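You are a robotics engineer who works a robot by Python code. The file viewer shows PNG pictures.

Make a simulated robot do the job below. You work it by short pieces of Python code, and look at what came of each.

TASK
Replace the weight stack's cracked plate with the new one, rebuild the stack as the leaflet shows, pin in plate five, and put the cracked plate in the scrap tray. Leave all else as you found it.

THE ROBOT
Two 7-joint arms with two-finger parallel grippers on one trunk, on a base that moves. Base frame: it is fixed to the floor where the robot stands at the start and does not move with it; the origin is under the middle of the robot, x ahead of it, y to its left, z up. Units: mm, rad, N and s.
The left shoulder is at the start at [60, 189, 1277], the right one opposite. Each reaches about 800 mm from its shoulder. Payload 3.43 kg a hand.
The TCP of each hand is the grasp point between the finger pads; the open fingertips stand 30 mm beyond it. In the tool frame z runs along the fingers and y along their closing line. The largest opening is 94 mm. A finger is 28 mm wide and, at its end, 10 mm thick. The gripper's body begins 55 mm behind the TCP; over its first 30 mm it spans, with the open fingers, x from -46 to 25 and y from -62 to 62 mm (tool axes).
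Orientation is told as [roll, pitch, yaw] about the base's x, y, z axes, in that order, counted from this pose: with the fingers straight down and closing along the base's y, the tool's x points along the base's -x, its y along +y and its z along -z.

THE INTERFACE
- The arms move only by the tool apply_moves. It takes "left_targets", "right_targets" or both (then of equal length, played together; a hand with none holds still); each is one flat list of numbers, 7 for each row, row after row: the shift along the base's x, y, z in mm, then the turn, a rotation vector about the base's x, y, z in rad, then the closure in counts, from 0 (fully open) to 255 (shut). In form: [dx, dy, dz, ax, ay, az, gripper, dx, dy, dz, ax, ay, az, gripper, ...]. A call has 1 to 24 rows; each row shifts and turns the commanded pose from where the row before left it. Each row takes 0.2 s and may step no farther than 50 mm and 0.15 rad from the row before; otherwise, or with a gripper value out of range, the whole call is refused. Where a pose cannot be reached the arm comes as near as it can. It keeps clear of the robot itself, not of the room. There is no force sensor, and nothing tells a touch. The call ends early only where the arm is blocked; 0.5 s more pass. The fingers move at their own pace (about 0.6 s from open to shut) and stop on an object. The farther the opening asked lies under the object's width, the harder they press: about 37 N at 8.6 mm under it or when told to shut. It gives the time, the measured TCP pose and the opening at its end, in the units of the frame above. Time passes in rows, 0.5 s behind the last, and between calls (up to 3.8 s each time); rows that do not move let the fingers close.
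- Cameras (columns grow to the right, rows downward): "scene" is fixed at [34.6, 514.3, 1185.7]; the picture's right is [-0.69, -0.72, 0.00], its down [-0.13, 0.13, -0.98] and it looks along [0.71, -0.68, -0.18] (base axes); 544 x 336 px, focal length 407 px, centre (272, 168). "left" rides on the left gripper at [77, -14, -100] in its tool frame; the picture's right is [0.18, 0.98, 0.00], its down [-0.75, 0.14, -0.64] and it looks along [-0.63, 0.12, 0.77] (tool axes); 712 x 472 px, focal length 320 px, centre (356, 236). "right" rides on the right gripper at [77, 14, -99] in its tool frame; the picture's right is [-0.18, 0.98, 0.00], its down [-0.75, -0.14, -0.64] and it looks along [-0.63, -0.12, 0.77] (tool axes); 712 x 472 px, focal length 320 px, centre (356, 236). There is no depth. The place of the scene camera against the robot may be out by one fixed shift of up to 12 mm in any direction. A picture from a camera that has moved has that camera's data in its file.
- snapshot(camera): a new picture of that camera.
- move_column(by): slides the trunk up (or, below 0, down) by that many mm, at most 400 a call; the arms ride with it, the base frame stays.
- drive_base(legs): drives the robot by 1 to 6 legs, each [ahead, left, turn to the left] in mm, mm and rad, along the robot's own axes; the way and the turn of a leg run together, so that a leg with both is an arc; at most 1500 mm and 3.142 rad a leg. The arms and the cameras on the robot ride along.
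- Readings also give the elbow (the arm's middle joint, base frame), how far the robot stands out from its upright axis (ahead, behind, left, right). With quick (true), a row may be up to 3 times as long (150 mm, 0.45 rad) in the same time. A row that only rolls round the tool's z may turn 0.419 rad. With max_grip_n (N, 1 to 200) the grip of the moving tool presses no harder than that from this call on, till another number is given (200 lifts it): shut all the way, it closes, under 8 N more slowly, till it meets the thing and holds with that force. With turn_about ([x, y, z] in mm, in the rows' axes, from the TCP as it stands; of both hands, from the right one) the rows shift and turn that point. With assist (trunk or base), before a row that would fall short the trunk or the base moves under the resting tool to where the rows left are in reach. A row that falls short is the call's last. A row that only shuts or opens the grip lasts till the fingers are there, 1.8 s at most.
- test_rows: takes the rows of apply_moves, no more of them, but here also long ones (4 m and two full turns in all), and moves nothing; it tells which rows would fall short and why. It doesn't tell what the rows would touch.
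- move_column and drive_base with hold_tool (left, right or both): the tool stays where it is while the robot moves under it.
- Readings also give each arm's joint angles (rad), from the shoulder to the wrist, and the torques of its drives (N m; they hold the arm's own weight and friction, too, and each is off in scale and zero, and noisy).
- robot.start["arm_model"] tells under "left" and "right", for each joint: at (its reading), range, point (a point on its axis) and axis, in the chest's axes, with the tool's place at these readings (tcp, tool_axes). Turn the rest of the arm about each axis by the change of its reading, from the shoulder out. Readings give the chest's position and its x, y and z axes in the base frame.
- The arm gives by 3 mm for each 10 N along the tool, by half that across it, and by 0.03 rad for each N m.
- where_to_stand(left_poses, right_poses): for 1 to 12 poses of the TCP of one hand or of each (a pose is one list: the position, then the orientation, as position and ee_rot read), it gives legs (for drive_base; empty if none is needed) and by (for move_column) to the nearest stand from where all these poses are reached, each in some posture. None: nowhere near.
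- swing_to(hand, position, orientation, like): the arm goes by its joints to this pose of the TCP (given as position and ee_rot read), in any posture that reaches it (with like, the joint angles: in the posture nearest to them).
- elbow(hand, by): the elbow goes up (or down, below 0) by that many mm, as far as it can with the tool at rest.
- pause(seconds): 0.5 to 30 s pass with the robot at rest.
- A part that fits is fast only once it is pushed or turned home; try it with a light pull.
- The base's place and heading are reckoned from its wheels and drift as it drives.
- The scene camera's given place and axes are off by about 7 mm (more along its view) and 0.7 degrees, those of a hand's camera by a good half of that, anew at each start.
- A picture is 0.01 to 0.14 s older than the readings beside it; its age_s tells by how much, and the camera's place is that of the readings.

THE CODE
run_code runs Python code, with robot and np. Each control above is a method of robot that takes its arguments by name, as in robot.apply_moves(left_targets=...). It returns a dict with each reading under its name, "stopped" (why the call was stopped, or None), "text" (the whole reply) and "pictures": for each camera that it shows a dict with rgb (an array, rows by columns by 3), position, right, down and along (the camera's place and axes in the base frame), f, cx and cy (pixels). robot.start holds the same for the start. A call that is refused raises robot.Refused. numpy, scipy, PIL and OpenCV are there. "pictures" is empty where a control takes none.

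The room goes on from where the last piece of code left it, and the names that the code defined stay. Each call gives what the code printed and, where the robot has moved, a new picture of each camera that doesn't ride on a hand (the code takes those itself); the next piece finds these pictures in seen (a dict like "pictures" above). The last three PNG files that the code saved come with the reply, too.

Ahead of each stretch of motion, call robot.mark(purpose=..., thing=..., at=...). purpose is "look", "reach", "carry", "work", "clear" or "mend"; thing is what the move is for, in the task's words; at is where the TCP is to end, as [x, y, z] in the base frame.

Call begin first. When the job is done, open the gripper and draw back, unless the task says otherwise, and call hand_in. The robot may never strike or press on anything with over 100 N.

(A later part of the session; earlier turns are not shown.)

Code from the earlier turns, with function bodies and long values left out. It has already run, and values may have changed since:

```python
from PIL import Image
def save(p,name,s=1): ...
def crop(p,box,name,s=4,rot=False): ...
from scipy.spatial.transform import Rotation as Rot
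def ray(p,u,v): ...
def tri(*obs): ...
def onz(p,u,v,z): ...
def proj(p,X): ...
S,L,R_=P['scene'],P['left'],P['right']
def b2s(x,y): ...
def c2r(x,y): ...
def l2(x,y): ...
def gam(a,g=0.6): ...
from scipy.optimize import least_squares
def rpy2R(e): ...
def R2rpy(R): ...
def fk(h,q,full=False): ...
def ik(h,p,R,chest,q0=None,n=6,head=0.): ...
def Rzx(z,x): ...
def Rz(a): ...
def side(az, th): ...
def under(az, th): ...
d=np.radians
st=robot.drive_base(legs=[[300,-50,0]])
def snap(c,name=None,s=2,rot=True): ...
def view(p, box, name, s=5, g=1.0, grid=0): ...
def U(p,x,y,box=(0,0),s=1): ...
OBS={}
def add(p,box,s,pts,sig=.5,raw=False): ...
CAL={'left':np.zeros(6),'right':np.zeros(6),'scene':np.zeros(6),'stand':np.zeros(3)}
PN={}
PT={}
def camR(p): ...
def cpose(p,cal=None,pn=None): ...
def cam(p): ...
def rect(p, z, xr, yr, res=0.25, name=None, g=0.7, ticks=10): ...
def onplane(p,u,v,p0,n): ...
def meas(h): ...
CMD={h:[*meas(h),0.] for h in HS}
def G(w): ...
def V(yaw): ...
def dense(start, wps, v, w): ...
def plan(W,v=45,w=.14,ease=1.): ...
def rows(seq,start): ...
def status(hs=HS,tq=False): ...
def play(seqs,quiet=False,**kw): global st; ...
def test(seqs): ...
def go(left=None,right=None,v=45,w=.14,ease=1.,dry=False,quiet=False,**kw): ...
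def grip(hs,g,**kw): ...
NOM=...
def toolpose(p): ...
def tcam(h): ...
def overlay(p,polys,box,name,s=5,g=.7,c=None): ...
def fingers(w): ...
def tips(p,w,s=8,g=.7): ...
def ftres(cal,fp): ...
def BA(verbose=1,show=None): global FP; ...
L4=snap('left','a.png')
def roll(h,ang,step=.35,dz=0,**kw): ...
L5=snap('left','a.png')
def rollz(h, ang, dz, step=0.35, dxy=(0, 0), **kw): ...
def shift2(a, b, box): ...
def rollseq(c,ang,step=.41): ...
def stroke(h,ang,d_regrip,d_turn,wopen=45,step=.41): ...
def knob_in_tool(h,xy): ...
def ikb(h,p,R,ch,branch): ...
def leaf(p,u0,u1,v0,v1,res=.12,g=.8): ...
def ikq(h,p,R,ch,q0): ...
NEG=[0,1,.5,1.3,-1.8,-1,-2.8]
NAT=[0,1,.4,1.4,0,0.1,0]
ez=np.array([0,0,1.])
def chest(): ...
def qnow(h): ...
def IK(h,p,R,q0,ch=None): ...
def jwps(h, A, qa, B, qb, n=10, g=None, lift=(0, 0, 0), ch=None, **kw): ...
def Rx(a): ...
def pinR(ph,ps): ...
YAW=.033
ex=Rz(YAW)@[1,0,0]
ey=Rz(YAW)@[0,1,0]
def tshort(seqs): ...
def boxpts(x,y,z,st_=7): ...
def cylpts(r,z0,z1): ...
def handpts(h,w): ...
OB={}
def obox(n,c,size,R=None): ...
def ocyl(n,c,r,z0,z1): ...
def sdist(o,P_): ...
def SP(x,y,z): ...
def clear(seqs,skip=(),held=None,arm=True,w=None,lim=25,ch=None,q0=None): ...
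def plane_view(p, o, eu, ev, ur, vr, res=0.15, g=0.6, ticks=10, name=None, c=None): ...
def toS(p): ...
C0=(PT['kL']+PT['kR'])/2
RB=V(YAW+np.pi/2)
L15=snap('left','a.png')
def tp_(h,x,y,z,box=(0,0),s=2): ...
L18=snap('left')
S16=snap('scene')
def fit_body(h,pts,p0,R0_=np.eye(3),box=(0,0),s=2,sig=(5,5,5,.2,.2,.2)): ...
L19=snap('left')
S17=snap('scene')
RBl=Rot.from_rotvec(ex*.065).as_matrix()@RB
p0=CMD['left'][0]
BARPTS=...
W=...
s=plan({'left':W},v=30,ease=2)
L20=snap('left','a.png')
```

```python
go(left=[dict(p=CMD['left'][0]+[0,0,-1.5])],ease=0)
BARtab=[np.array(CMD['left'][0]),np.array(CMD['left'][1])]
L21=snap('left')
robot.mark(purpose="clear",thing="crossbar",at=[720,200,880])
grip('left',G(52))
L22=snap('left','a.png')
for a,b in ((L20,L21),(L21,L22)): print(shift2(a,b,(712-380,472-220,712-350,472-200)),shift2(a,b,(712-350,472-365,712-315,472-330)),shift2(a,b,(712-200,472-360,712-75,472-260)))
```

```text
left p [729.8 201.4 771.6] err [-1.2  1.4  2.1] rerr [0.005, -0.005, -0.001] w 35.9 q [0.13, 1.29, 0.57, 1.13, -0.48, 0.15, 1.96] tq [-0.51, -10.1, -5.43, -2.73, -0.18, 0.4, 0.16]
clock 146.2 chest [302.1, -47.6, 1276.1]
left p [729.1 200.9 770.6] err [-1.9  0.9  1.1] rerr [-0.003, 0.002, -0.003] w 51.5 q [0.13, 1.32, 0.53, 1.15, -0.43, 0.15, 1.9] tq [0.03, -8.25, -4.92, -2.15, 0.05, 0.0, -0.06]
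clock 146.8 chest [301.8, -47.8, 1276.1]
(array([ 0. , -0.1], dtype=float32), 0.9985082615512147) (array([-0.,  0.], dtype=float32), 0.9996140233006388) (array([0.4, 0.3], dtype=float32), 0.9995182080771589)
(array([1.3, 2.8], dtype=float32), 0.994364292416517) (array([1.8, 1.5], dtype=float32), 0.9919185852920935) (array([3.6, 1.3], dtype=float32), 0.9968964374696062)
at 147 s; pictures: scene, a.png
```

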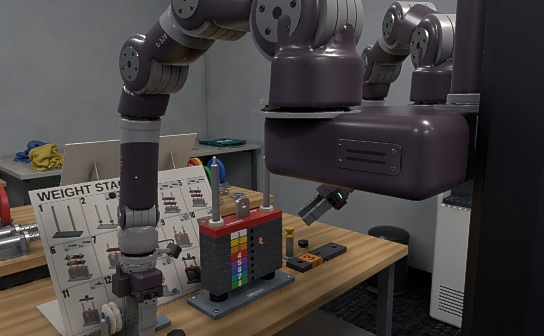

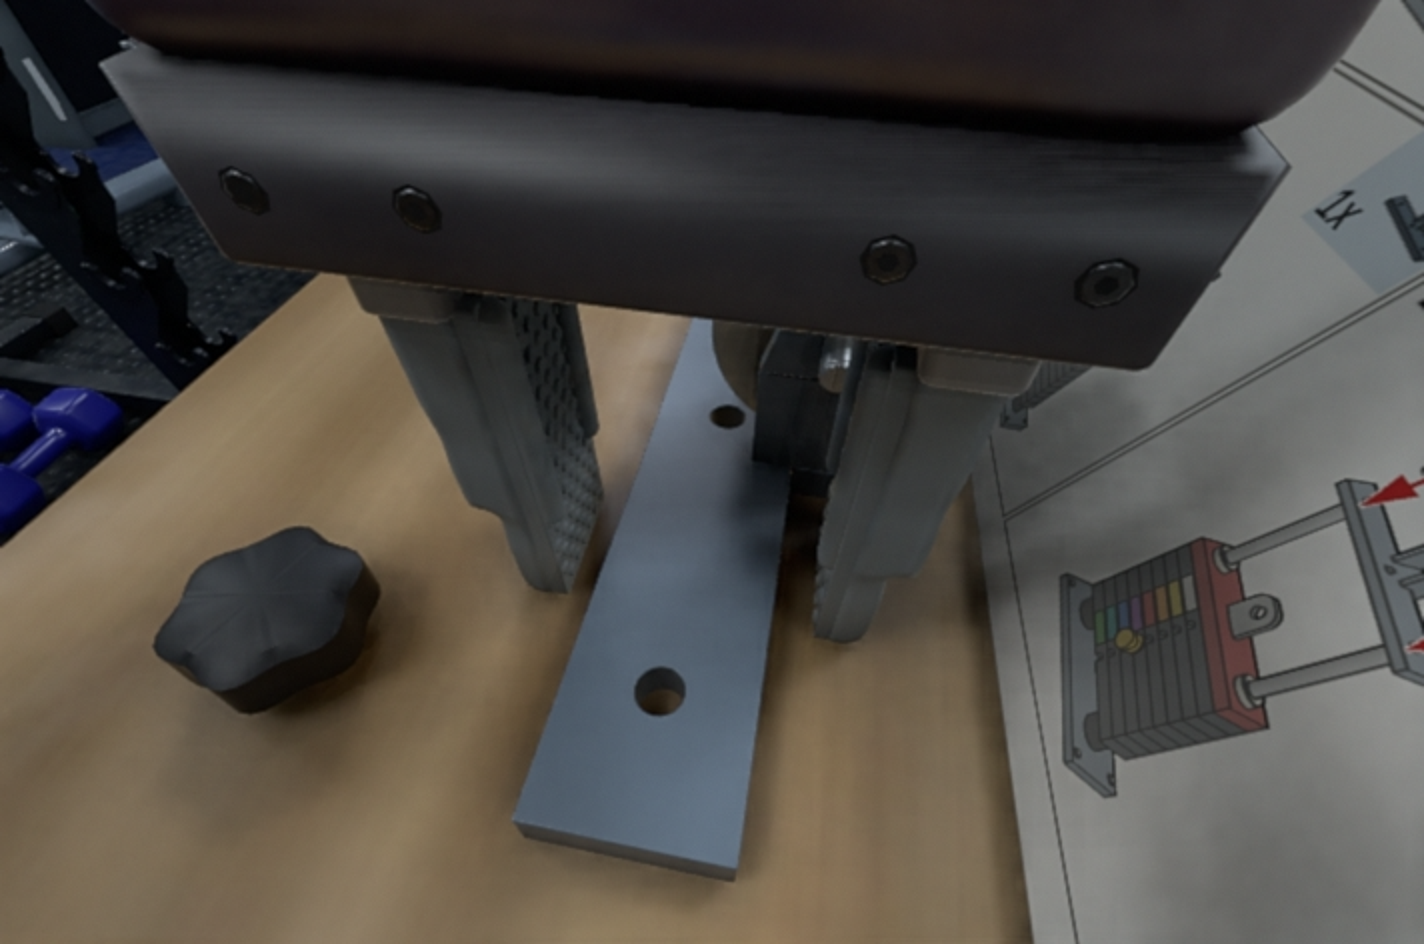

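```python
obox('bar',[729.5,240,743.5],(36,200,10));obox('pulley',[755,241,780],(56,38,60))
a=plane_view(L5,SP(-5,0,0),-ey,ez,(-30,30),(910,980),.1,.7,ticks=5);b=plane_view(L4,SP(5,0,0),ey,ez,(-30,30),(910,980),.1,.7,ticks=5)
Image.fromarray(np.hstack([a,b])).save('a.png')
SH=PT['sh'].copy()
for zc in (1280,1330,1220):
  for th in (65,72,80):
    R=under(YAW,d(th));off=np.array([0,0,937.])-24*R[:,2];o=[]
    for p in (C0+off,C0+off+[0,0,165],[SH[0],SH[1],0]+off+[0,0,90],[SH[0],SH[1],0]+off+[0,0,35],[SH[0],SH[1],0]+off+[0,0,-35]):
        e,q=ik('right',p,R,np.array([303,-48,zc]),q0=NAT,n=2);o.append((round(float(e),1),np.round(q[[2,3,4,5]],2).tolist()))
    print(zc,th,o)
```

```text
1280 65 [(0.0, [0.47, 1.87, 0.62, -0.41]), (0.0, [0.94, 1.66, -0.81, 0.32]), (0.0, [0.21, 1.17, 0.12, 0.36]), (0.0, [0.23, 1.1, 0.15, 0.29]), (0.0, [0.22, 0.97, 0.18, 0.24])]
1280 72 [(0.0, [0.28, 1.91, 0.74, -0.24]), (0.0, [0.61, 1.79, -0.48, 0.35]), (0.0, [0.12, 1.05, 0.05, 0.6]), (0.0, [0.13, 0.99, 0.06, 0.52]), (0.0, [0.1, 0.85, 0.07, 0.48])]
1280 80 [(0.0, [0.9, 1.37, -0.41, 0.21]), (0.0, [0.33, 1.85, -0.19, 0.46]), (0.0, [0.01, 0.83, 0.02, 0.89]), (0.0, [0.01, 0.77, 0.02, 0.83]), (0.0, [-0.06, 0.6, 0.02, 0.83])]
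1330 65 [(0.0, [0.54, 1.72, 0.56, -0.45]), (0.0, [0.09, 2.21, 1.09, -0.26]), (0.0, [0.23, 1.11, 0.15, 0.3]), (0.0, [0.23, 1.01, 0.18, 0.25]), (0.0, [0.17, 0.84, 0.19, 0.23])]
1330 72 [(0.0, [0.4, 1.75, 0.61, -0.28]), (0.0, [0.92, 1.58, -0.58, 0.29]), (0.0, [0.13, 0.99, 0.06, 0.53]), (0.0, [0.12, 0.9, 0.06, 0.49]), (0.0, [0.04, 0.71, 0.06, 0.49])]
1330 80 [(0.0, [-0.01, 1.89, 0.98, -0.1]), (0.0, [0.44, 1.79, -0.25, 0.34]), (0.0, [0.01, 0.78, 0.02, 0.84]), (0.0, [-0.03, 0.66, 0.02, 0.82]), (4.5, [-0.22, 0.34, 0.02, 0.91])]
1220 65 [(0.0, [0.31, 2.05, 0.78, -0.33]), (0.0, [-0.04, 2.23, 2.35, -0.33]), (0.0, [0.17, 1.21, 0.1, 0.47]), (0.0, [0.2, 1.18, 0.12, 0.37]), (0.0, [0.23, 1.09, 0.16, 0.28])]
1220 72 [(0.0, [1.26, 1.28, -0.63, 0.27]), (0.0, [0.34, 1.91, -0.35, 0.48]), (0.0, [0.09, 1.07, 0.05, 0.7]), (0.0, [0.12, 1.05, 0.05, 0.6]), (0.0, [0.13, 0.97, 0.06, 0.51])]
1220 80 [(0.0, [0.64, 1.64, -0.34, 0.25]), (0.0, [0.24, 1.85, -0.14, 0.63]), (3.8, [-0.22, 1.02, 0.02, 0.94]), (0.0, [0.01, 0.84, 0.02, 0.9]), (0.0, [0.0, 0.76, 0.02, 0.83])]
at 147 s; pictures: a.png
```

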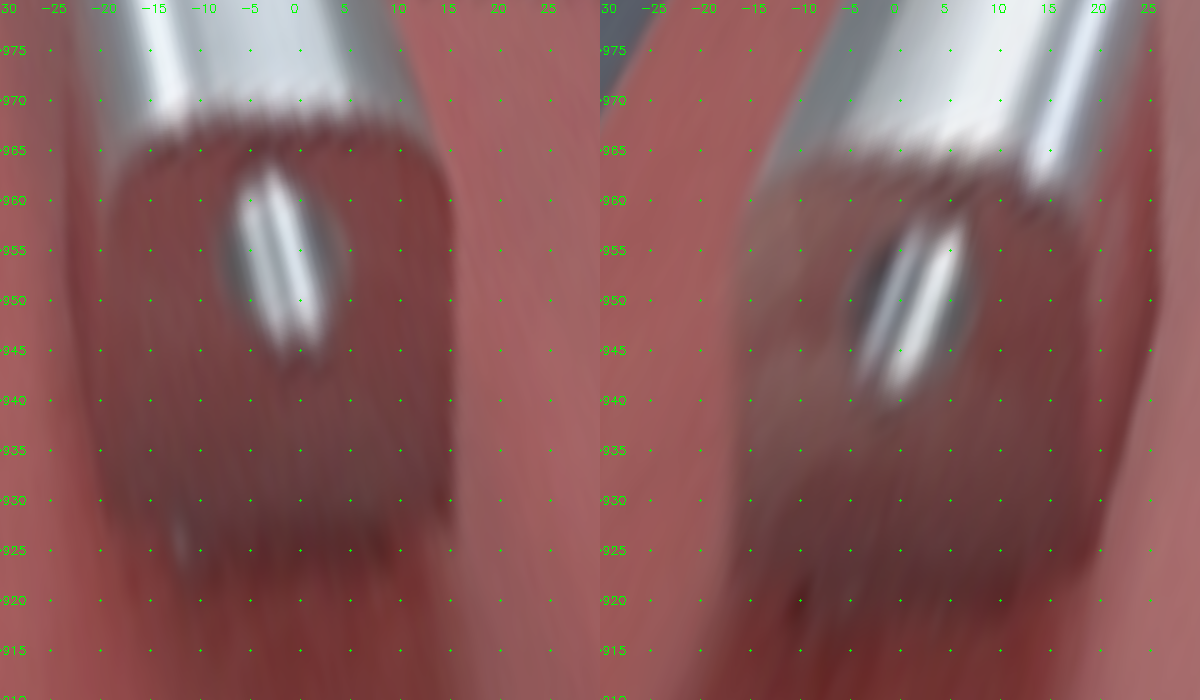

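```python
RS=under(YAW,d(78));tcpS=SP(1,1,937)-23*RS[:,2]
TH=d(25);RL=side(-np.pi/2+YAW,TH);RR=side(np.pi/2+YAW,TH)
# right
A=(CMD['right'][0],CMD['right'][1]);qa=qnow('right');B=(tcpS+[-70,0,45],RS);qb=IK('right',*B,[-.6,.6,.5,1.8,-.3,.3,.9])
print(np.round(qb,2).tolist())
WR=jwps('right',A,qa,B,qb,lift=(-55,-25,25),g=G(54));WR[-1]['r']=25;WR+=[dict(p=tcpS+[1.8,0,32],v=25)]
# left
A=(CMD['left'][0]+[-6,0,130],CMD['left'][1]);qa=IK('left',*A,qnow('left'));B=(SP(0,175,1065),RL);qb=IK('left',*B,NEG)
print(np.round(qa,2).tolist(),np.round(qb,2).tolist())
WL=[dict(p=CMD['left'][0]+[0,0,85],v=30),dict(p=A[0])]+jwps('left',A,qa,B,qb,n=20,lift=(-25,0,0),g=G(76))
s=plan({'left':WL,'right':WR},w=.145);clear(s);print(tshort(s))
```

```text
[-0.65, 0.15, 1.09, 1.58, -0.7, 0.19, 1.3]
[0.12, 0.9, 0.53, 1.54, -0.37, 0.18, 1.84] [0.45, 0.77, 0.53, 1.55, -2.09, -1.27, -2.86]
left 48 rows; near: {'finger/pulley': (5.3, 3), 'finger/table': (6.9, 1), 'finger/bar': (7.8, 1), 'finger/leaffoot': (22.5, 1), 'finger/leaflet': (23.2, 1), 'body/pulley': (23.3, 1)} ik 0.0 [0.45, 0.36, 1.43, 0.75, -2.15, -1.43, -2.6]
right 48 rows; near: {'body/rodL': (5.6, 47), 'body/rodR': (6.5, 28), 'finger/stem': (8.0, 46), 'finger/rodL': (22.6, 46)} ik 0.0 [-0.53, 0.58, 0.59, 1.66, -0.67, 0.16, 1.16]
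every row is in reach
at 147 s; pictures: scene
```

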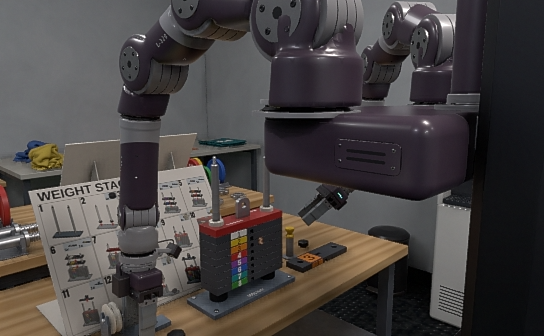

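```python
go(left=[dict(p=CMD['left'][0]+[0,0,85],v=32),dict(p=CMD['left'][0]+[-6,0,130])],quiet=True)
A=(CMD['left'][0],CMD['left'][1]);qa=qnow('left')
WL=jwps('left',A,qa,B,qb,n=20,lift=(-25,0,0),g=G(76))
s=plan({'left':WL},w=.26,ease=2);clear(s)
robot.mark(purpose="reach",thing="top plate",at=B[0].tolist())
play(s,quick=True)
L23=snap('left','a.png')
A=(CMD['right'][0],CMD['right'][1]);qa=qnow('right');B=(tcpS+[-70,0,45],RS);qb=IK('right',*B,[-.6,.6,.5,1.8,-.3,.3,.9])
WR=jwps('right',A,qa,B,qb,lift=(-85,-35,20),g=G(54));WR[-1]['r']=25;WR+=[dict(p=tcpS+[1.8,0,32],v=25)]
s=plan({'right':WR});clear(s);print(tshort(s))
```

```text
left 26 rows; near: {} ik 0.0 [0.45, 0.35, 1.46, 0.72, -2.15, -1.43, -2.59]
left p [ 708.7  124.9 1065.1] err [-3.6  2.   0.1] rerr [0.006, -0.001, -0.007] w 75.4 q [0.46, 0.31, 1.4, 0.83, -2.16, -1.43, -2.61] tq [0.15, -7.09, -6.1, -3.83, 0.53, -1.27, 0.0]
clock 154.9 chest [303.0, -48.2, 1264.9]
right 23 rows; near: {'body/rodL': (5.6, 22), 'finger/stem': (7.9, 22), 'body/rodR': (8.1, 23), 'finger/rodL': (22.6, 22)} ik 0.0 [-0.53, 0.55, 0.58, 1.68, -0.6, 0.18, 1.09]
every row is in reach
at 155 s; pictures: scene, a.png
```

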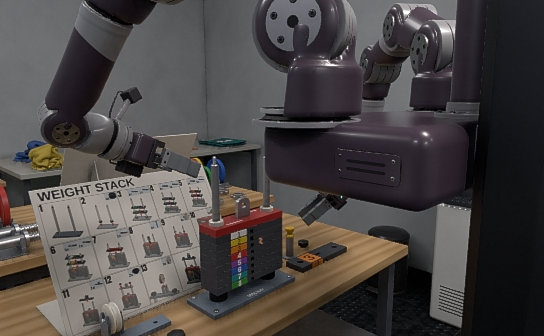

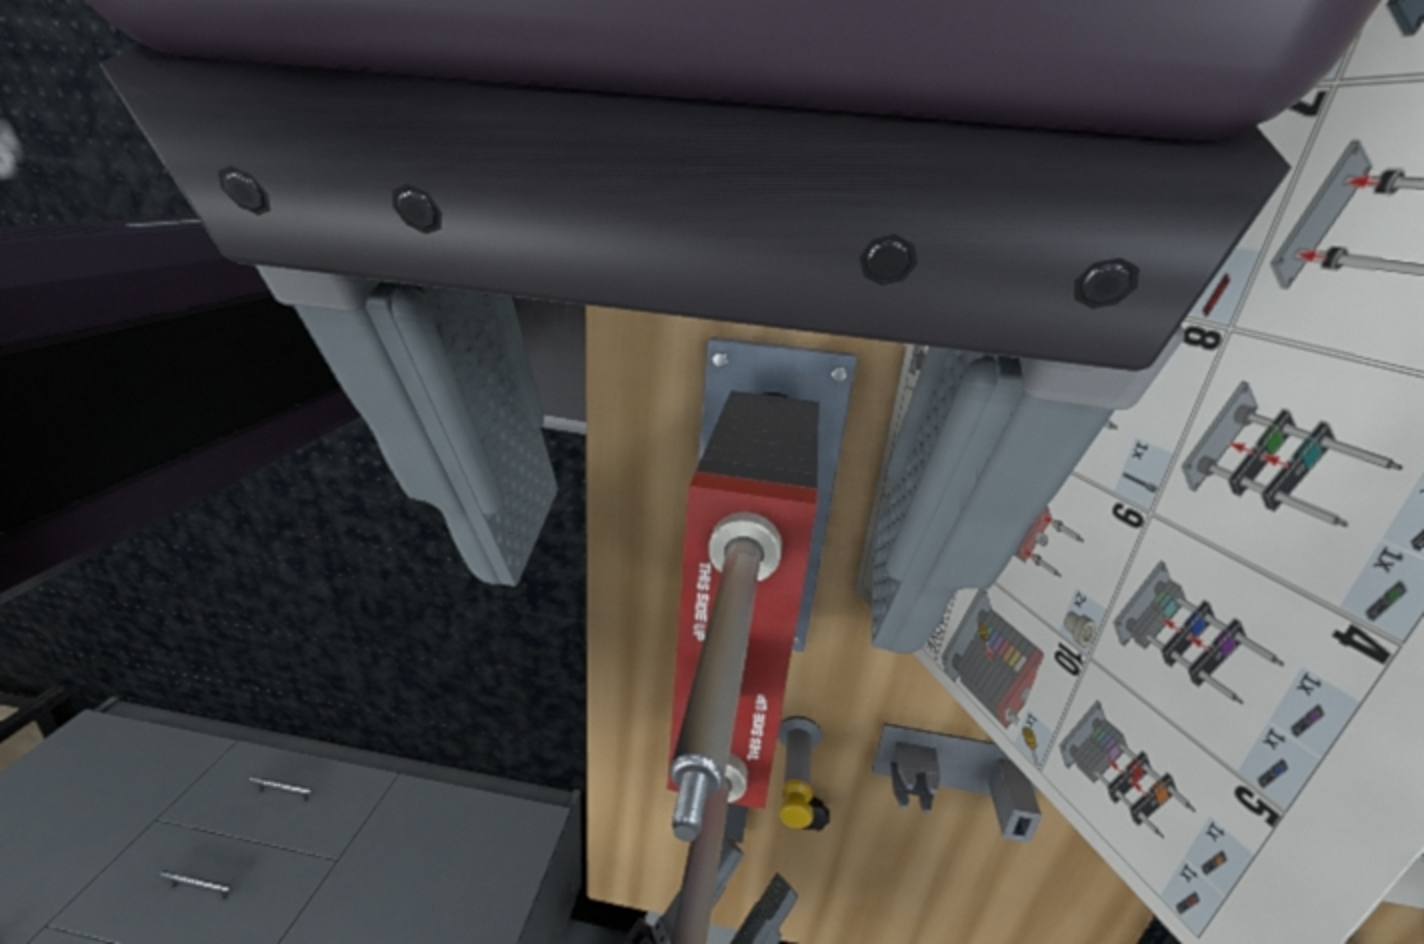

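```python
for h,pts in (('left',[(232,260),(1145,368),(103,65),(1288,163),(1380,5)]),('right',[(258,372),(1135,272),(122,180),(1243,92),(20,0),(1278,0)])):
    for x0 in (22,25): print(h,x0,[onplane(tcam(h),712-x/2,472-y/2,[x0,0,0],[1,0,0]).round(1).tolist() for x,y in pts])
add(L23,(0,0),2,{'sFL':(720,358),'sBL':(839,374),'redFL':(693,488),'redBL':(816,502),'redFR':(668,790),'redBR':(766,808),'bushL':(745,551),'botFL':(732,393),'botBL':(819,402),'sh':(1022,822),'hp1':(885,724)},.8)
BA(show=['sh','kL','kR','bushL','bushR','redFL','redBL'])
C0=(PT['kL']+PT['kR'])/2;C0[2]=0
o=onplane(*U(cam(L23),688,827,(0,0),2),SP(0,75,0),ey);print('stud top',toS(o));o=onplane(*U(cam(L23),696,771,(0,0),2),SP(0,75,0),ey);print('shoulder',toS(o))
```

```text
left 22 [[22.0, 48.5, -54.7], [22.0, -47.7, -55.0], [22.0, 48.9, -74.0], [22.0, -47.7, -74.2], [22.0, -46.8, -83.6]]
left 25 [[25.0, 44.9, -57.0], [25.0, -45.9, -57.3], [25.0, 45.3, -75.2], [25.0, -45.9, -75.4], [25.0, -45.0, -84.3]]
right 22 [[22.0, 47.9, -54.6], [22.0, -48.2, -54.5], [22.0, 47.8, -73.7], [22.0, -48.6, -73.7], [22.0, 46.5, -84.9], [22.0, -46.7, -81.0]]
right 25 [[25.0, 46.0, -56.9], [25.0, -44.9, -56.8], [25.0, 46.0, -74.9], [25.0, -45.2, -75.0], [25.0, 44.6, -85.5], [25.0, -43.5, -81.8]]
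0 left rms 0.27 [] [-0.098, -0.4885, -0.1263, -0.0007, 0.0009, -0.0002]
1 right rms 0.34 [] [1.0598, 0.5444, 0.4369, -0.0009, 0.0007, 0.0004]
2 scene rms 0.39 [('n2', [-1.4, -0.2])] 0
4 right rms 0.30 [] [-0.3255, -0.0469, 0.1618, 0.0002, -0.0008, -0.0001]
3 left rms 0.56 [('redFL', [0.1, -1.4]), ('lab2', [-0.0, -1.4])] [0.3747, 0.0344, -0.0677, -0.0, 0.0002, -0.0002]
5 left rms 0.43 [('barFL', [1.3, -0.2])] [0.0868, 0.9183, -0.2073, 0.0, -0.0002, 0.001]
8 left rms 0.37 [] [-0.558, 0.1602, 0.6901, -0.0003, -0.0018, 0.0005]
24 left rms 0.15 [] [-0.1333, 0.499, 0.2614, -0.0004, -0.0002, 0.0002]
28 right rms 0.28 [] [0.5595, -1.247, 0.0473, 0.0001, -0.0002, 0.0003]
36 right rms 0.31 [] [0.6523, -0.0743, 1.6303, 0.0004, 0.0005, -0.0002]
31 right rms 0.42 [] [-0.0206, -0.0185, 0.0984, 0.0002, -0.0002, 0.0003]
39 right rms 0.29 [] [-1.0728, 0.2426, -0.8179, -0.0, 0.0006, -0.0013]
43 right rms 0.14 [] [-0.3755, 0.7997, 0.2723, -0.0006, -0.0006, 0.0005]
49 right rms 0.22 [] [-0.0152, -0.0311, -0.39, 0.0002, -0.0002, 0.0008]
65 left rms 0.73 [('redFL', [1.8, 1.1]), ('sh', [-0.4, -1.8])] [1.0268, 0.1962, -0.2896, 0.0008, 0.0006, 0.0007]
left [-1.5031, -1.1547, 4.8948, 0.0076, -0.0084, -0.0023]
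right [-1.1598, -1.4517, 1.7787, 0.0014, -0.0049, 0.0008]
scene [-0.3487, -3.8601, 1.4432, 0.0059, 0.0005, 0.0056]
stand [-4.1323, 1.4851, -0.0011]
finger [13.6, 29.59, 0.86] [-1.2 -0.   1.6 -0.2 -0.6  0.6 -0.3  3.5 -0.3 -0.8  0.1  0.8  0.2 -1.2 -0.1 -1.5  0.4  0.9  0.5 -0.6  1.5  0.2  0.1 -0.8 -1.4  0.9 -1.4 -1.2  1.   0.8  0.1
 -0.6  1.7]
bushL [716.9  23.3 927.7] [0.4 0.4 0.8]
bushR [ 722.1 -126.6  926.8] [0.4 0.4 0.9]
kL [ 715.8   22.8 1077.4] [0.4 0.4 0.7]
kR [ 720.5 -126.9 1077.1] [0.4 0.4 0.7]
redBL [744.2  48.7 919.2] [0.4 0.4 0.8]
redFL [687.   46.9 920.1] [0.4 0.4 0.7]
sh [ 965.9 -268.7  794.2] [0.8 0.6 1.1]
stud top [   1.1   75.  1064.4]
shoulder [   0.1   75.  1047.1]
at 155 s; pictures: none, as the robot has not moved
```

```python
def handpts(h,w):
    o={}
    o['finger']=np.vstack([boxpts((-14,14),sorted((k*w/2,k*(w/2+10))),(0,30),4) for k in (1,-1)]+[boxpts((-15,15),sorted((k*w/2,k*(w/2+16))),(-55,2)) for k in (1,-1)])
    hw=max(49,w/2+16)
    o['body']=np.vstack([boxpts((-23,23),(-hw,hw),(-76,-55),5),boxpts((-24,24),(-49,49),(-115,-76)),boxpts((-46,-25),(-18,18),(-102,-56)),cylpts(38,-160,-115),cylpts(46,-250,-165)])
    Rm=NOM[h][1];o['camera']=NOM[h][0]+boxpts((-17,17),(-17,17),(-30,3))@Rm.T
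    return o
tcpS=SP(1,1,937)-23*RS[:,2]
WR=jwps('right',A,qa,B,qb,lift=(-70,-30,20),g=G(56));WR[-1]['r']=25;WR+=[dict(p=tcpS+[1.8,0,40],v=28,r=20),dict(p=tcpS+[1.8,0,0],v=16)]
s=plan({'right':WR});clear(s)
robot.mark(purpose="reach",thing="stem",at=tcpS.tolist())
play(s)
R20=snap('right','a.png');L24=snap('left','b.png');print(toolpose(R20)[0],tcpS)
```

```text
right 25 rows; near: {'finger/plates': (7.2, 25), 'finger/stem': (9.3, 22), 'body/rodL': (16.7, 22), 'body/rodR': (19.0, 23), 'finger/bushL': (20.0, 25), 'finger/rodL': (21.5, 22), 'finger/bushR': (22.1, 25), 'finger/rodR': (24.0, 23)} ik 0.0 [-0.53, 0.57, 0.73, 1.54, -0.71, 0.15, 1.19]
right p [715.  -49.9 959.5] err [-1.1  1.3  0. ] rerr [0.0, -0.002, 0.001] w 56.1 q [-0.54, 0.58, 0.74, 1.54, -0.82, 0.14, 1.31] tq [-0.22, -12.61, -5.92, -2.25, -0.16, -0.12, -0.01]
clock 161.4 chest [303.3, -44.6, 1273.4]
[713.3 -50.5 960.3] [714.3 -51.2 959.5]
at 161 s; pictures: scene, a.png, b.png
```

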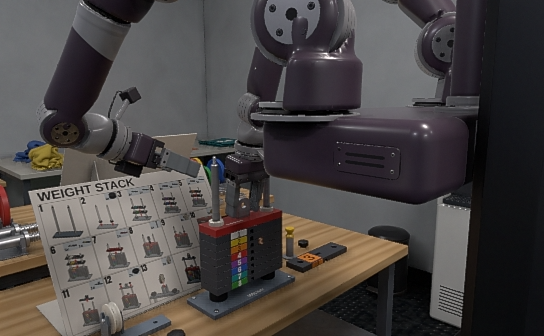

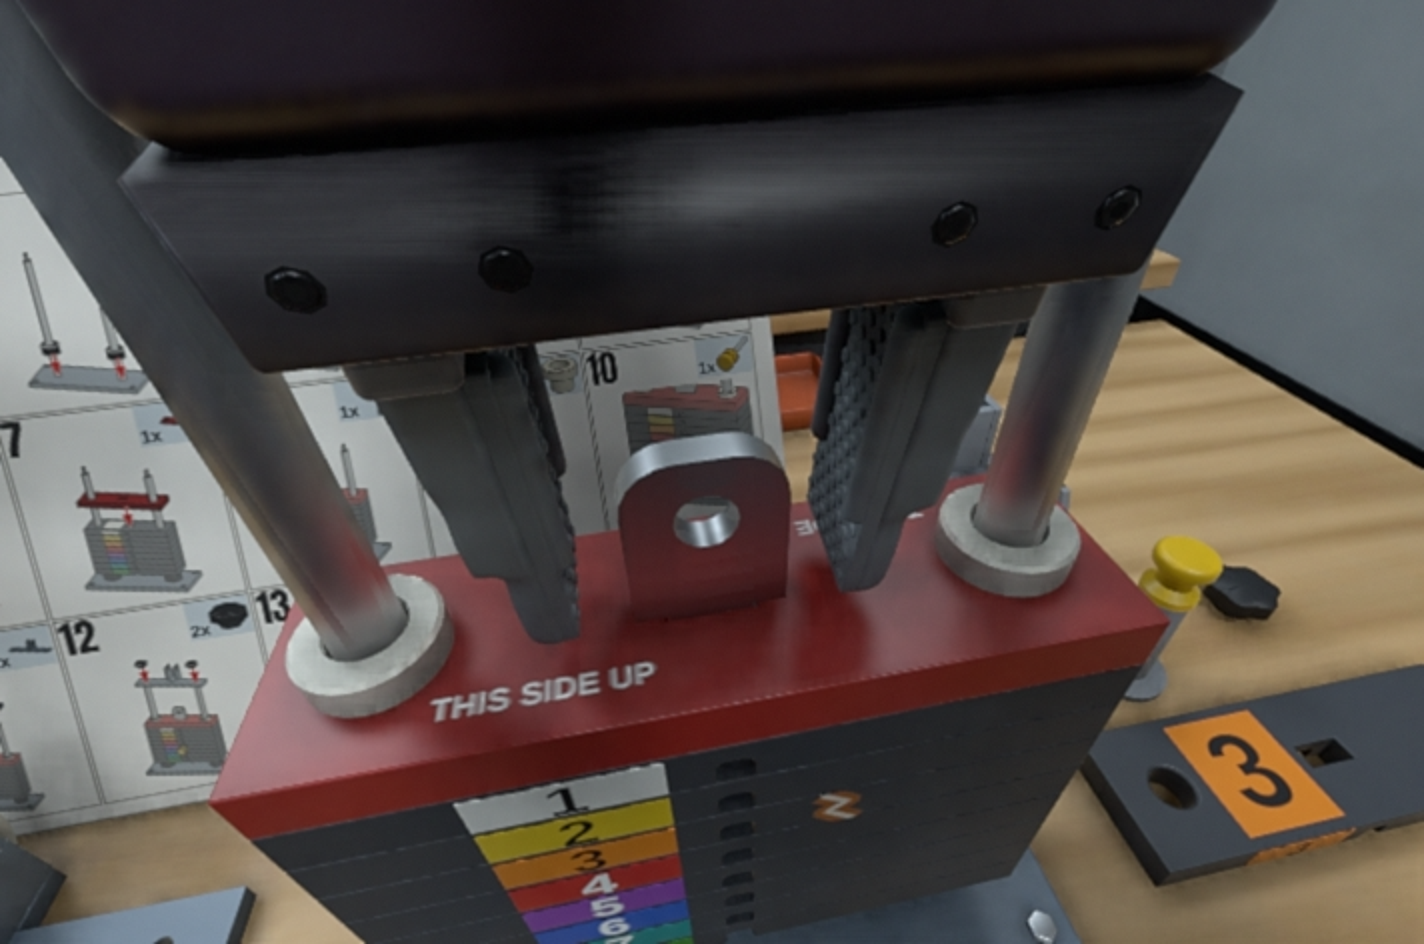

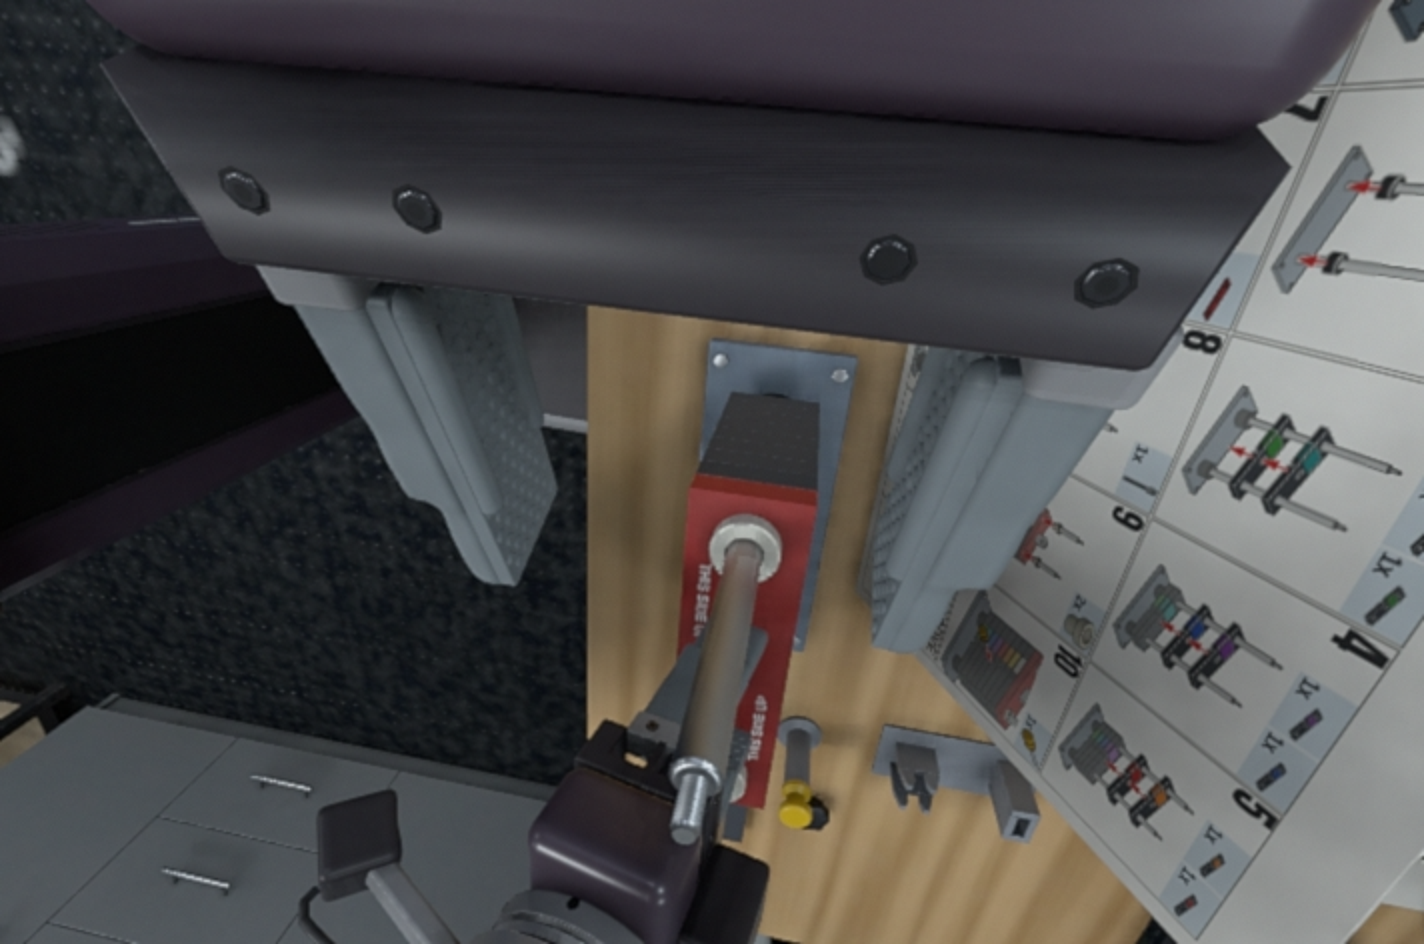

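```python
def pnp(p,pts,box=(0,0),s=2,sig=.6,store=True):
    X=np.array([PT[k] if isinstance(k,str) else k for k,_ in pts],float);uv=np.array([U(p,*xy,box,s)[1:] for _,xy in pts])
    sp=np.array([.8,.8,.8,.0015,.0015,.0015])
    def f(x):
        o,Rc=cpose(p,CAL,{p['id']:x*sp});Y=(X-o)@Rc
        return np.r_[((np.array([p['cx'],p['cy']])+p['f']*Y[:,:2]/Y[:,2:]-uv)/sig).ravel(),x]
    r=least_squares(f,np.zeros(6),loss='soft_l1',f_scale=2)
    if store: PN[p['id']]=r.x*sp
    print('pnp',np.round(r.x*sp,4).tolist(),'res',r.fun[:-6]*sig,'tool',toolpose(p)[0])
pnp(R20,[('redFL',(210,803)),('redFR',(1169,622)),('sFR',(1042,925)),('botFR',(1011,877))])
c=cam(R20)
print([toS(onz(*U(c,*xy,(0,0),2),920)) for xy in [(632,622),(787,596)]])
plane_view(R20,SP(-3,0,0),-ey,ez,(-30,30),(910,980),.1,.7,ticks=5,name='a.png')
rect(R20,927.5,(690,750),(-150,50),.15,name='b.png')
tp,tR=toolpose(R20);print(toS(tp+23*tR[:,2]))
```

```text
pnp [-0.3447, 0.2588, 0.814, -0.0012, 0.0005, -0.0004] res [-0.2 -0.2 -0.2 -0.  -0.4 -0.5  1.5  1.6] tool [714.1 -50.9 960.1]
[array([ -2.3,  19.3, 920. ]), array([ -2.4, -17.8, 920. ])]
[  0.8   1.3 937.6]
at 161 s; pictures: a.png, b.png
```

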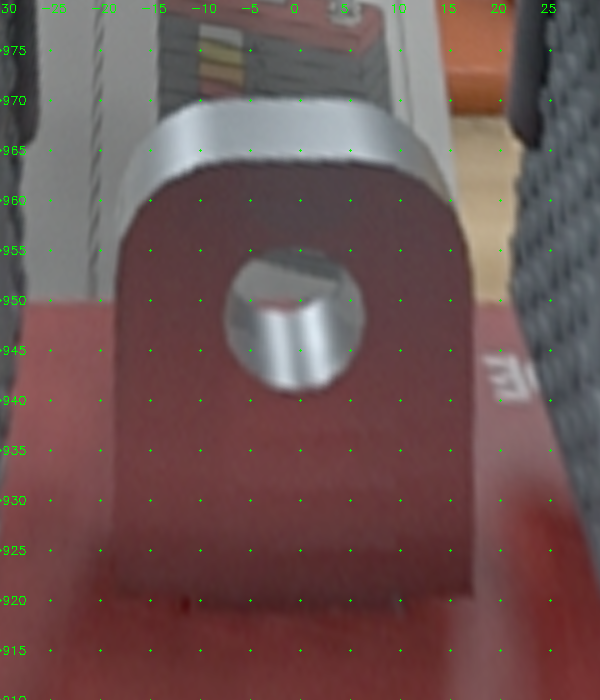

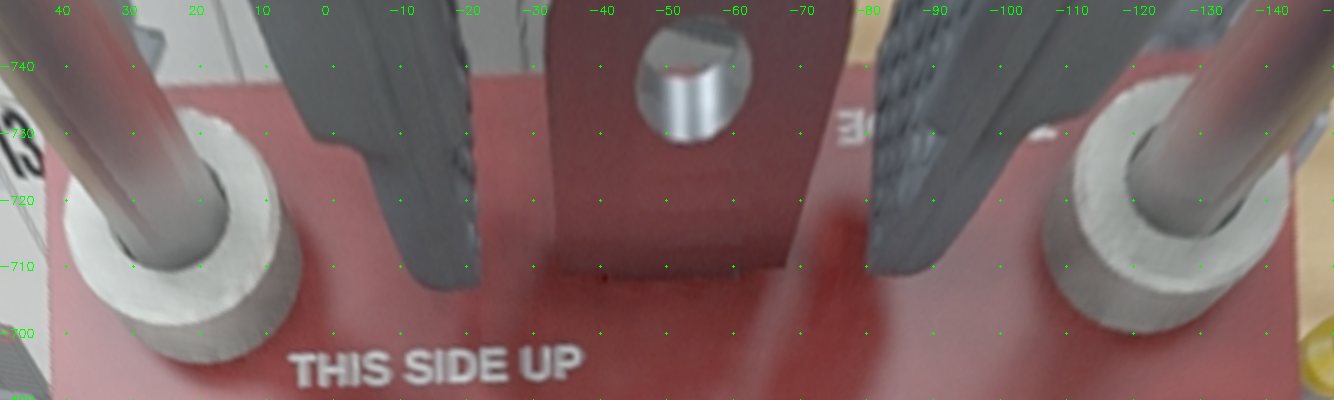

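```python
go(right=[dict(p=CMD['right'][0]+[.3,-.7,0])],quiet=True,ease=0)
grip('right',255)
STEMgrip=[np.array(CMD['right'][0]),np.array(CMD['right'][1])]
R21=snap('right')
assert 32<st['right_grip_width']<38
robot.mark(purpose="carry",thing="stem",at=[961,-269,925])
go(right=[dict(p=STEMgrip[0]+[0,0,20],v=9),dict(p=STEMgrip[0]+[0,0,168])],v=20)
R22=snap('right','a.png');S18=snap('scene');view(S18,(195,110,295,230),'b.png',8,.7)
```

```text
right p [714.4 -50.8 958.9] err [-2.   1.1 -0.6] rerr [0.001, 0.001, 0.0] w 35.7 q [-0.53, 0.6, 0.71, 1.55, -0.81, 0.14, 1.29] tq [-0.24, -13.31, -6.13, -2.66, -0.18, -0.07, 0.01]
clock 162.9 chest [303.0, -44.6, 1273.4]
right p [ 714.7  -51.7 1127.5] err [-1.7  0.2  0. ] rerr [-0.001, 0.001, -0.0] w 35.7 q [-0.53, 0.39, 0.22, 1.94, -0.25, 0.41, 0.72] tq [-0.33, -11.47, -6.49, -4.18, -0.24, -0.35, 0.01]
clock 165.5 chest [303.1, -45.8, 1279.1]
at 166 s; pictures: scene, a.png, b.png
```

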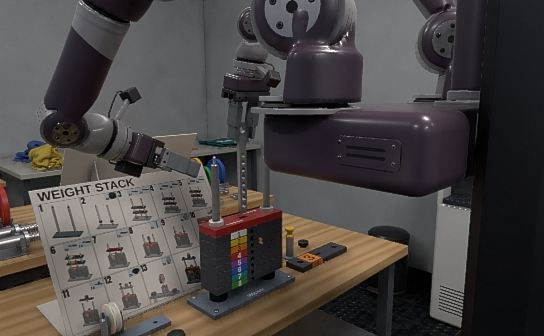

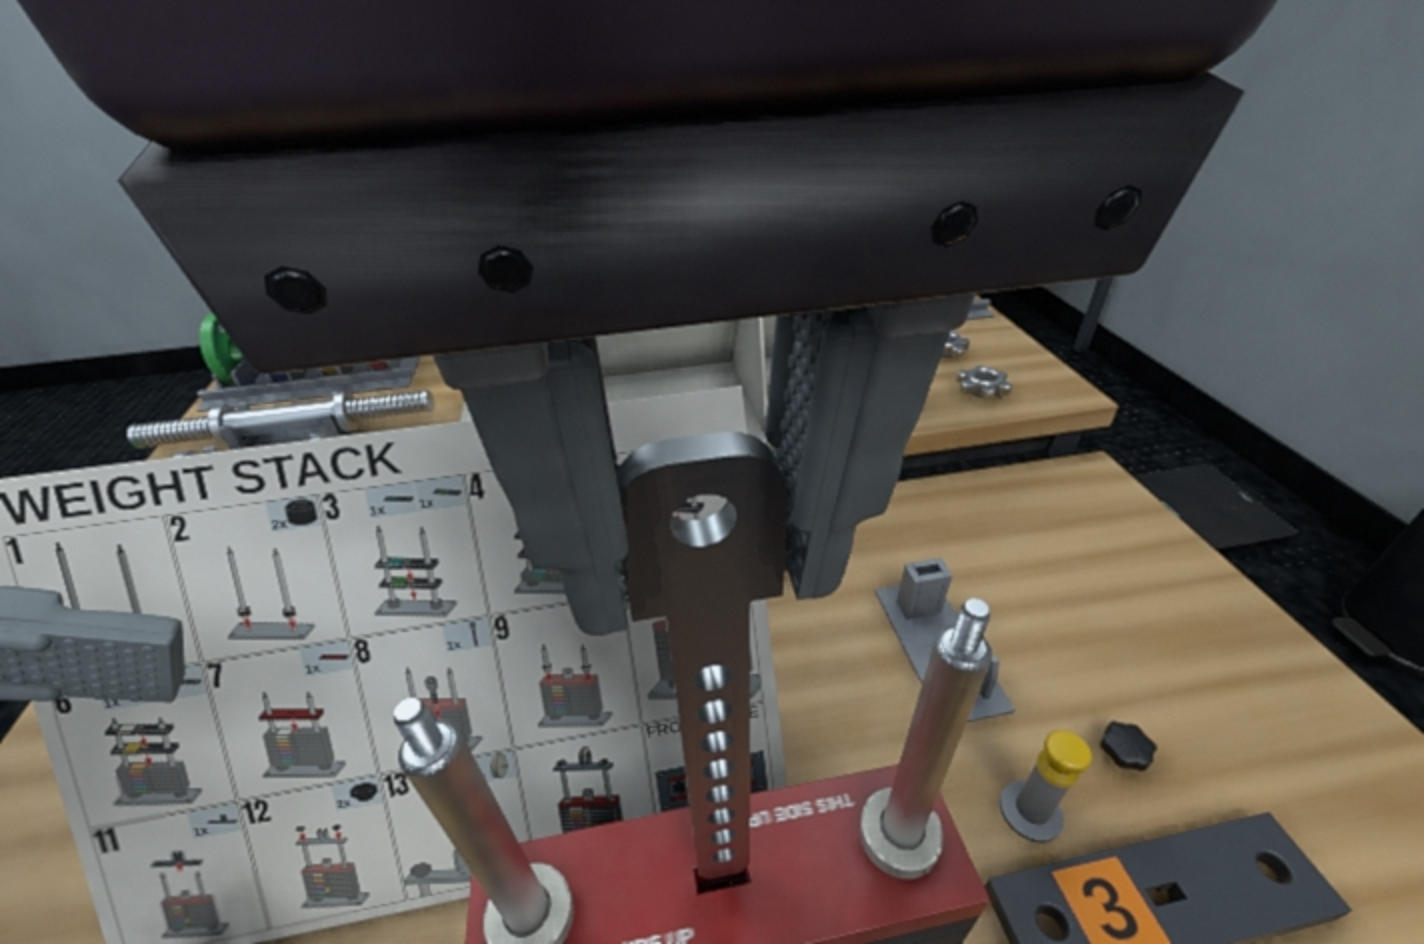

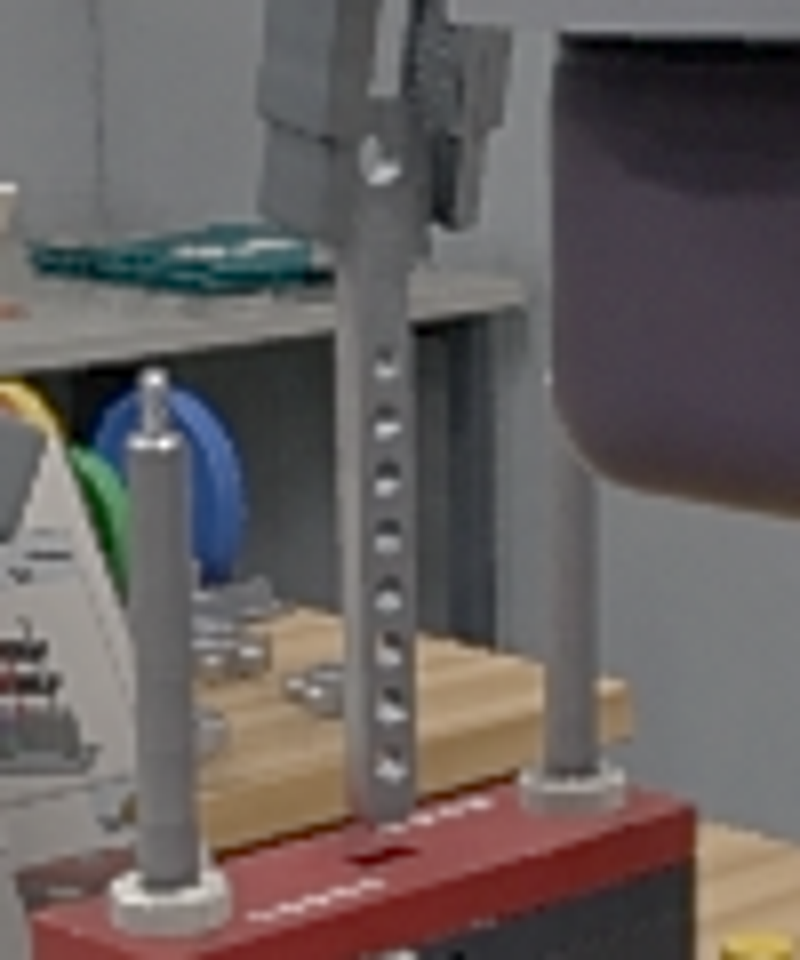

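```python
STEMup=[np.array(CMD['right'][0]),np.array(CMD['right'][1])]
add(R22,(0,0),2,{'studL':(408,712),'studR':(975,608),'bushR':(902,826),'redBR':(940,760),'redFR':(986,903),'sh':(928,570),'hp2':(1012,711),'hp3':(875,591)},.8)
del OBS[(R22['id'],'redBR')]
add(L23,(0,0),2,{'studL':(688,827)},.8);add(L15,(255,300),7,{'studR':(542,314)},.5)
add(L15,(255,300),7,{'redFR':(266,1092)},.6);add(L15,(0,0),2,{'sBL':(801,611)},1)
add(S18,(195,110),8,{'studL':(153,372)},.7)
for k in [k for k in OBS if k[0]==S18['id']]: OBS[(S['id'],k[1])]=OBS.pop(k)
BA(show=['sh','kL','kR','bushL','bushR','studL','studR','hp3'])
c=cam(R22);sc=cam(S18)
tipS=onplane(sc,195+383/8,110+822/8,SP(0,.5,0),ey);print('tip by scene',toS(tipS),'slot by scene',toS(onz(sc,195+383/8,110+857/8,920)))
print([toS(onplane(*U(c,*xy,(0,0),2),SP(-2.7,0,0),ex)) for xy in [(698,878),(749,871),(632,619),(783,595)]],[toS(onz(*U(c,*xy,(0,0),2),920)) for xy in [(697,892),(750,884)]])
view(R22,(320,400,400,460),'a.png',14,.7)
```

```text
0 left rms 0.28 [] [-0.0618, -0.5137, -0.1083, -0.0009, 0.001, -0.0002]
1 right rms 0.34 [] [1.1253, 0.4841, 0.4129, -0.0011, 0.001, 0.0006]
2 scene rms 0.39 [('n2', [-1.4, -0.2])] 0
4 right rms 0.29 [] [-0.3056, -0.0447, 0.1661, 0.0003, -0.0007, -0.0001]
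3 left rms 0.56 [('redFL', [0.1, -1.4]), ('lab2', [-0.0, -1.4])] [0.3595, 0.0346, -0.0792, -0.0001, 0.0001, -0.0002]
5 left rms 0.43 [('barFL', [1.3, -0.2])] [0.0813, 0.8475, -0.2193, 0.0, -0.0002, 0.001]
8 left rms 0.37 [] [-0.6135, 0.1522, 0.6765, -0.0004, -0.002, 0.0002]
24 left rms 0.15 [] [-0.1764, 0.4861, 0.2915, -0.0003, -0.0002, 0.0002]
28 right rms 0.29 [] [0.5012, -1.3366, 0.0534, 0.0002, -0.0001, 0.0004]
36 right rms 0.31 [] [0.8094, -0.118, 1.6097, 0.0004, 0.0006, -0.0001]
31 right rms 0.42 [] [-0.1022, -0.0026, 0.0699, 0.0002, -0.0002, 0.0003]
39 right rms 0.29 [] [-0.9434, 0.1936, -0.8104, 0.0, 0.0006, -0.0013]
43 right rms 0.14 [] [-0.3554, 0.7059, 0.2293, -0.0006, -0.0006, 0.0006]
49 right rms 0.23 [] [-0.0485, -0.054, -0.4034, 0.0003, -0.0003, 0.0008]
65 left rms 0.72 [('redFL', [1.8, 1.1]), ('sh', [-0.4, -1.8])] [1.0569, 0.3226, -0.297, 0.0005, 0.0004, 0.0008]
69 right rms 0.52 [] [0.1542, 0.9124, 0.3738, -0.0006, -0.0003, -0.0004]
54 left rms 0.49 [] [0.8265, -0.6619, -0.2365, 0.0009, 0.0009, 0.0003]
left [-1.5147, -1.1763, 4.9925, 0.0079, -0.0083, -0.0022]
right [-1.1305, -1.4707, 1.9293, 0.0016, -0.0051, 0.0006]
scene [-0.7198, -3.3235, 1.9382, 0.0062, 0.0008, 0.0058]
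stand [-3.9377, 1.6129, -0.0011]
finger [13.6, 29.65, 0.84] [-1.2 -0.   1.6 -0.2 -0.6  0.6 -0.3  3.6 -0.3 -0.8  0.1  0.8  0.2 -1.2 -0.1 -1.5  0.5  1.   0.5 -0.6  1.6  0.2  0.  -0.8 -1.5  0.8 -1.4 -1.2  1.   0.7  0.1
 -0.5  1.7]
bushL [716.9  23.4 927.7] [0.4 0.4 0.8]
bushR [ 722.1 -126.6  927. ] [0.4 0.4 0.9]
hp3 [ 991.8 -238.4  743.4] [3.9 1.3 4.6]
kL [ 715.8   22.9 1077.3] [0.4 0.4 0.7]
kR [ 720.5 -126.8 1076.9] [0.3 0.4 0.7]
sh [ 965.8 -268.5  794.3] [0.8 0.5 1.1]
studL [ 716.8   24.2 1065.1] [0.5 0.6 0.7]
studR [ 721.8 -126.2 1066.1] [0.5 0.5 0.9]
tip by scene [  1.2   0.5 930. ] slot by scene [  0.8   1.1 920. ]
[array([ -2.7,  10.2, 932.7]), array([ -2.7,  -9.9, 928.4]), array([  -2.7,   18.2, 1090.3]), array([  -2.7,  -17.7, 1089.8])] [array([ -3.1,  11.3, 920. ]), array([ -4.4,  -9.9, 920. ])]
at 166 s; pictures: a.png
```

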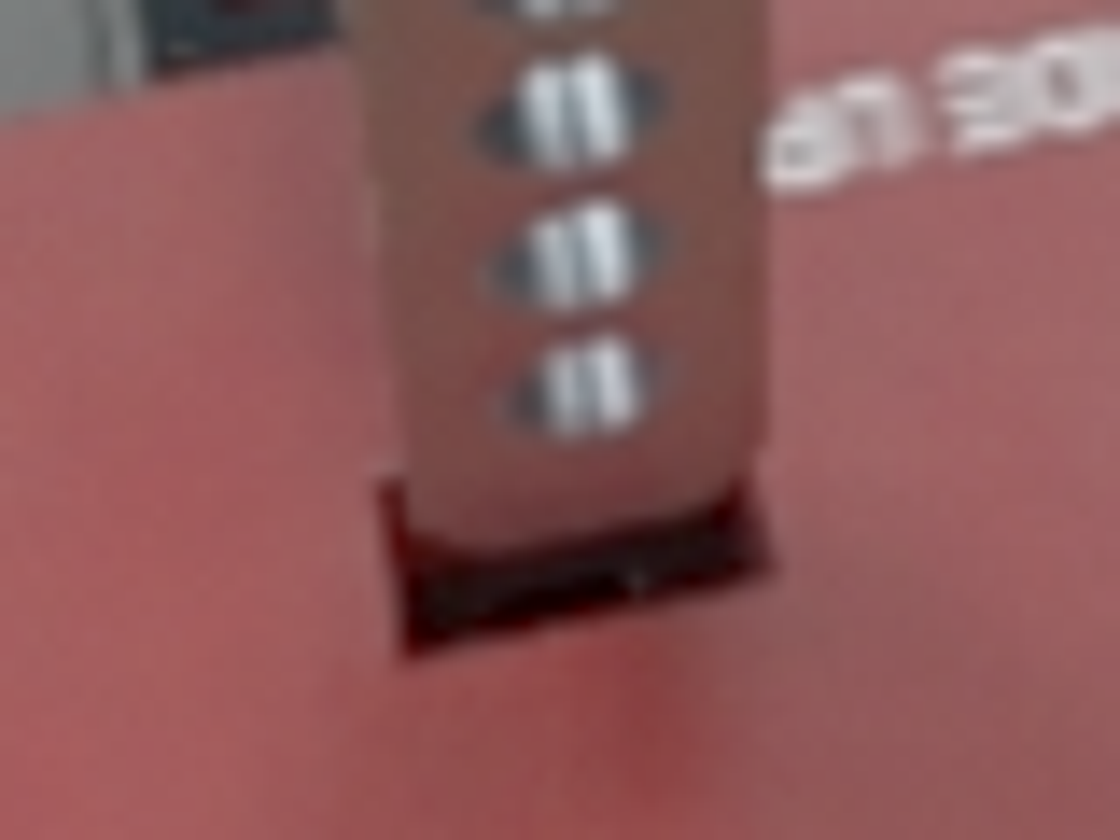

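```python
C0=np.array([719.4,-51.3,0]);SH=PT['sh'].copy()
tp,tR=toolpose(R22);TIPt=tR.T@(np.array([719.4,-51.6,930])-tp);print(TIPt)
STEMPTS=TIPt+boxpts((-4,4),(-10,10),(0,160))@RS
OB.pop('stem');p0=CMD['right'][0];pt=p0+[246.4,-217,-124]
W=[dict(p=p0+[0,0,10],r=5),dict(p=p0+[70,-35,12],r=40),dict(p=pt+[-15,10,110],r=60),dict(p=pt+[0,0,30]),dict(p=pt,v=16)]
s=plan({'right':W},v=38,ease=1.5);clear(s,held=STEMPTS,lim=40);t=tshort(s);print(t)
```

```text
[ 36.    0.4 195.6]
right 14 rows; near: {'held/stemholder': (7.7, 14), 'held/plates': (13.7, 1)} ik 0.0 [0.06, 1.33, -0.03, 0.88, 0.03, 0.76, -0.12]
every row is in reach
at 166 s; pictures: scene
```

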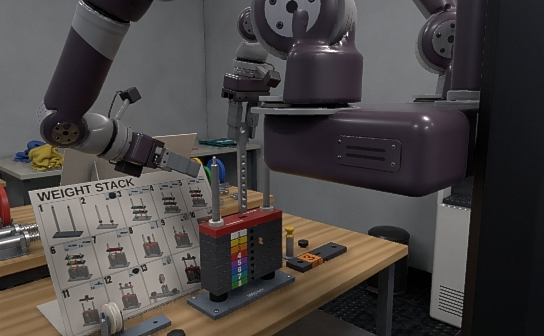

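```python
play(s)
R23=snap('right','a.png');L25=snap('left')
view(R23,(320,390,410,472),'b.png',12,.7);view(L25,(470,360,560,450),'c.png',12,.7)
print(toolpose(R23)[0]+toolpose(R23)[1]@TIPt)
```

```text
right p [ 961.  -268.2 1004.4] err [-1.8  0.7  0.9] rerr [0.001, -0.007, 0.002] w 35.7 q [0.06, 1.28, 0.01, 0.9, 0.03, 0.74, -0.12] tq [-0.52, -19.14, -8.85, -5.57, -0.05, -0.27, -0.01]
clock 169.2 chest [303.9, -47.1, 1280.0]
[ 967.6 -268.9  805.7]
at 169 s; pictures: scene, a.png, b.png, c.png
```

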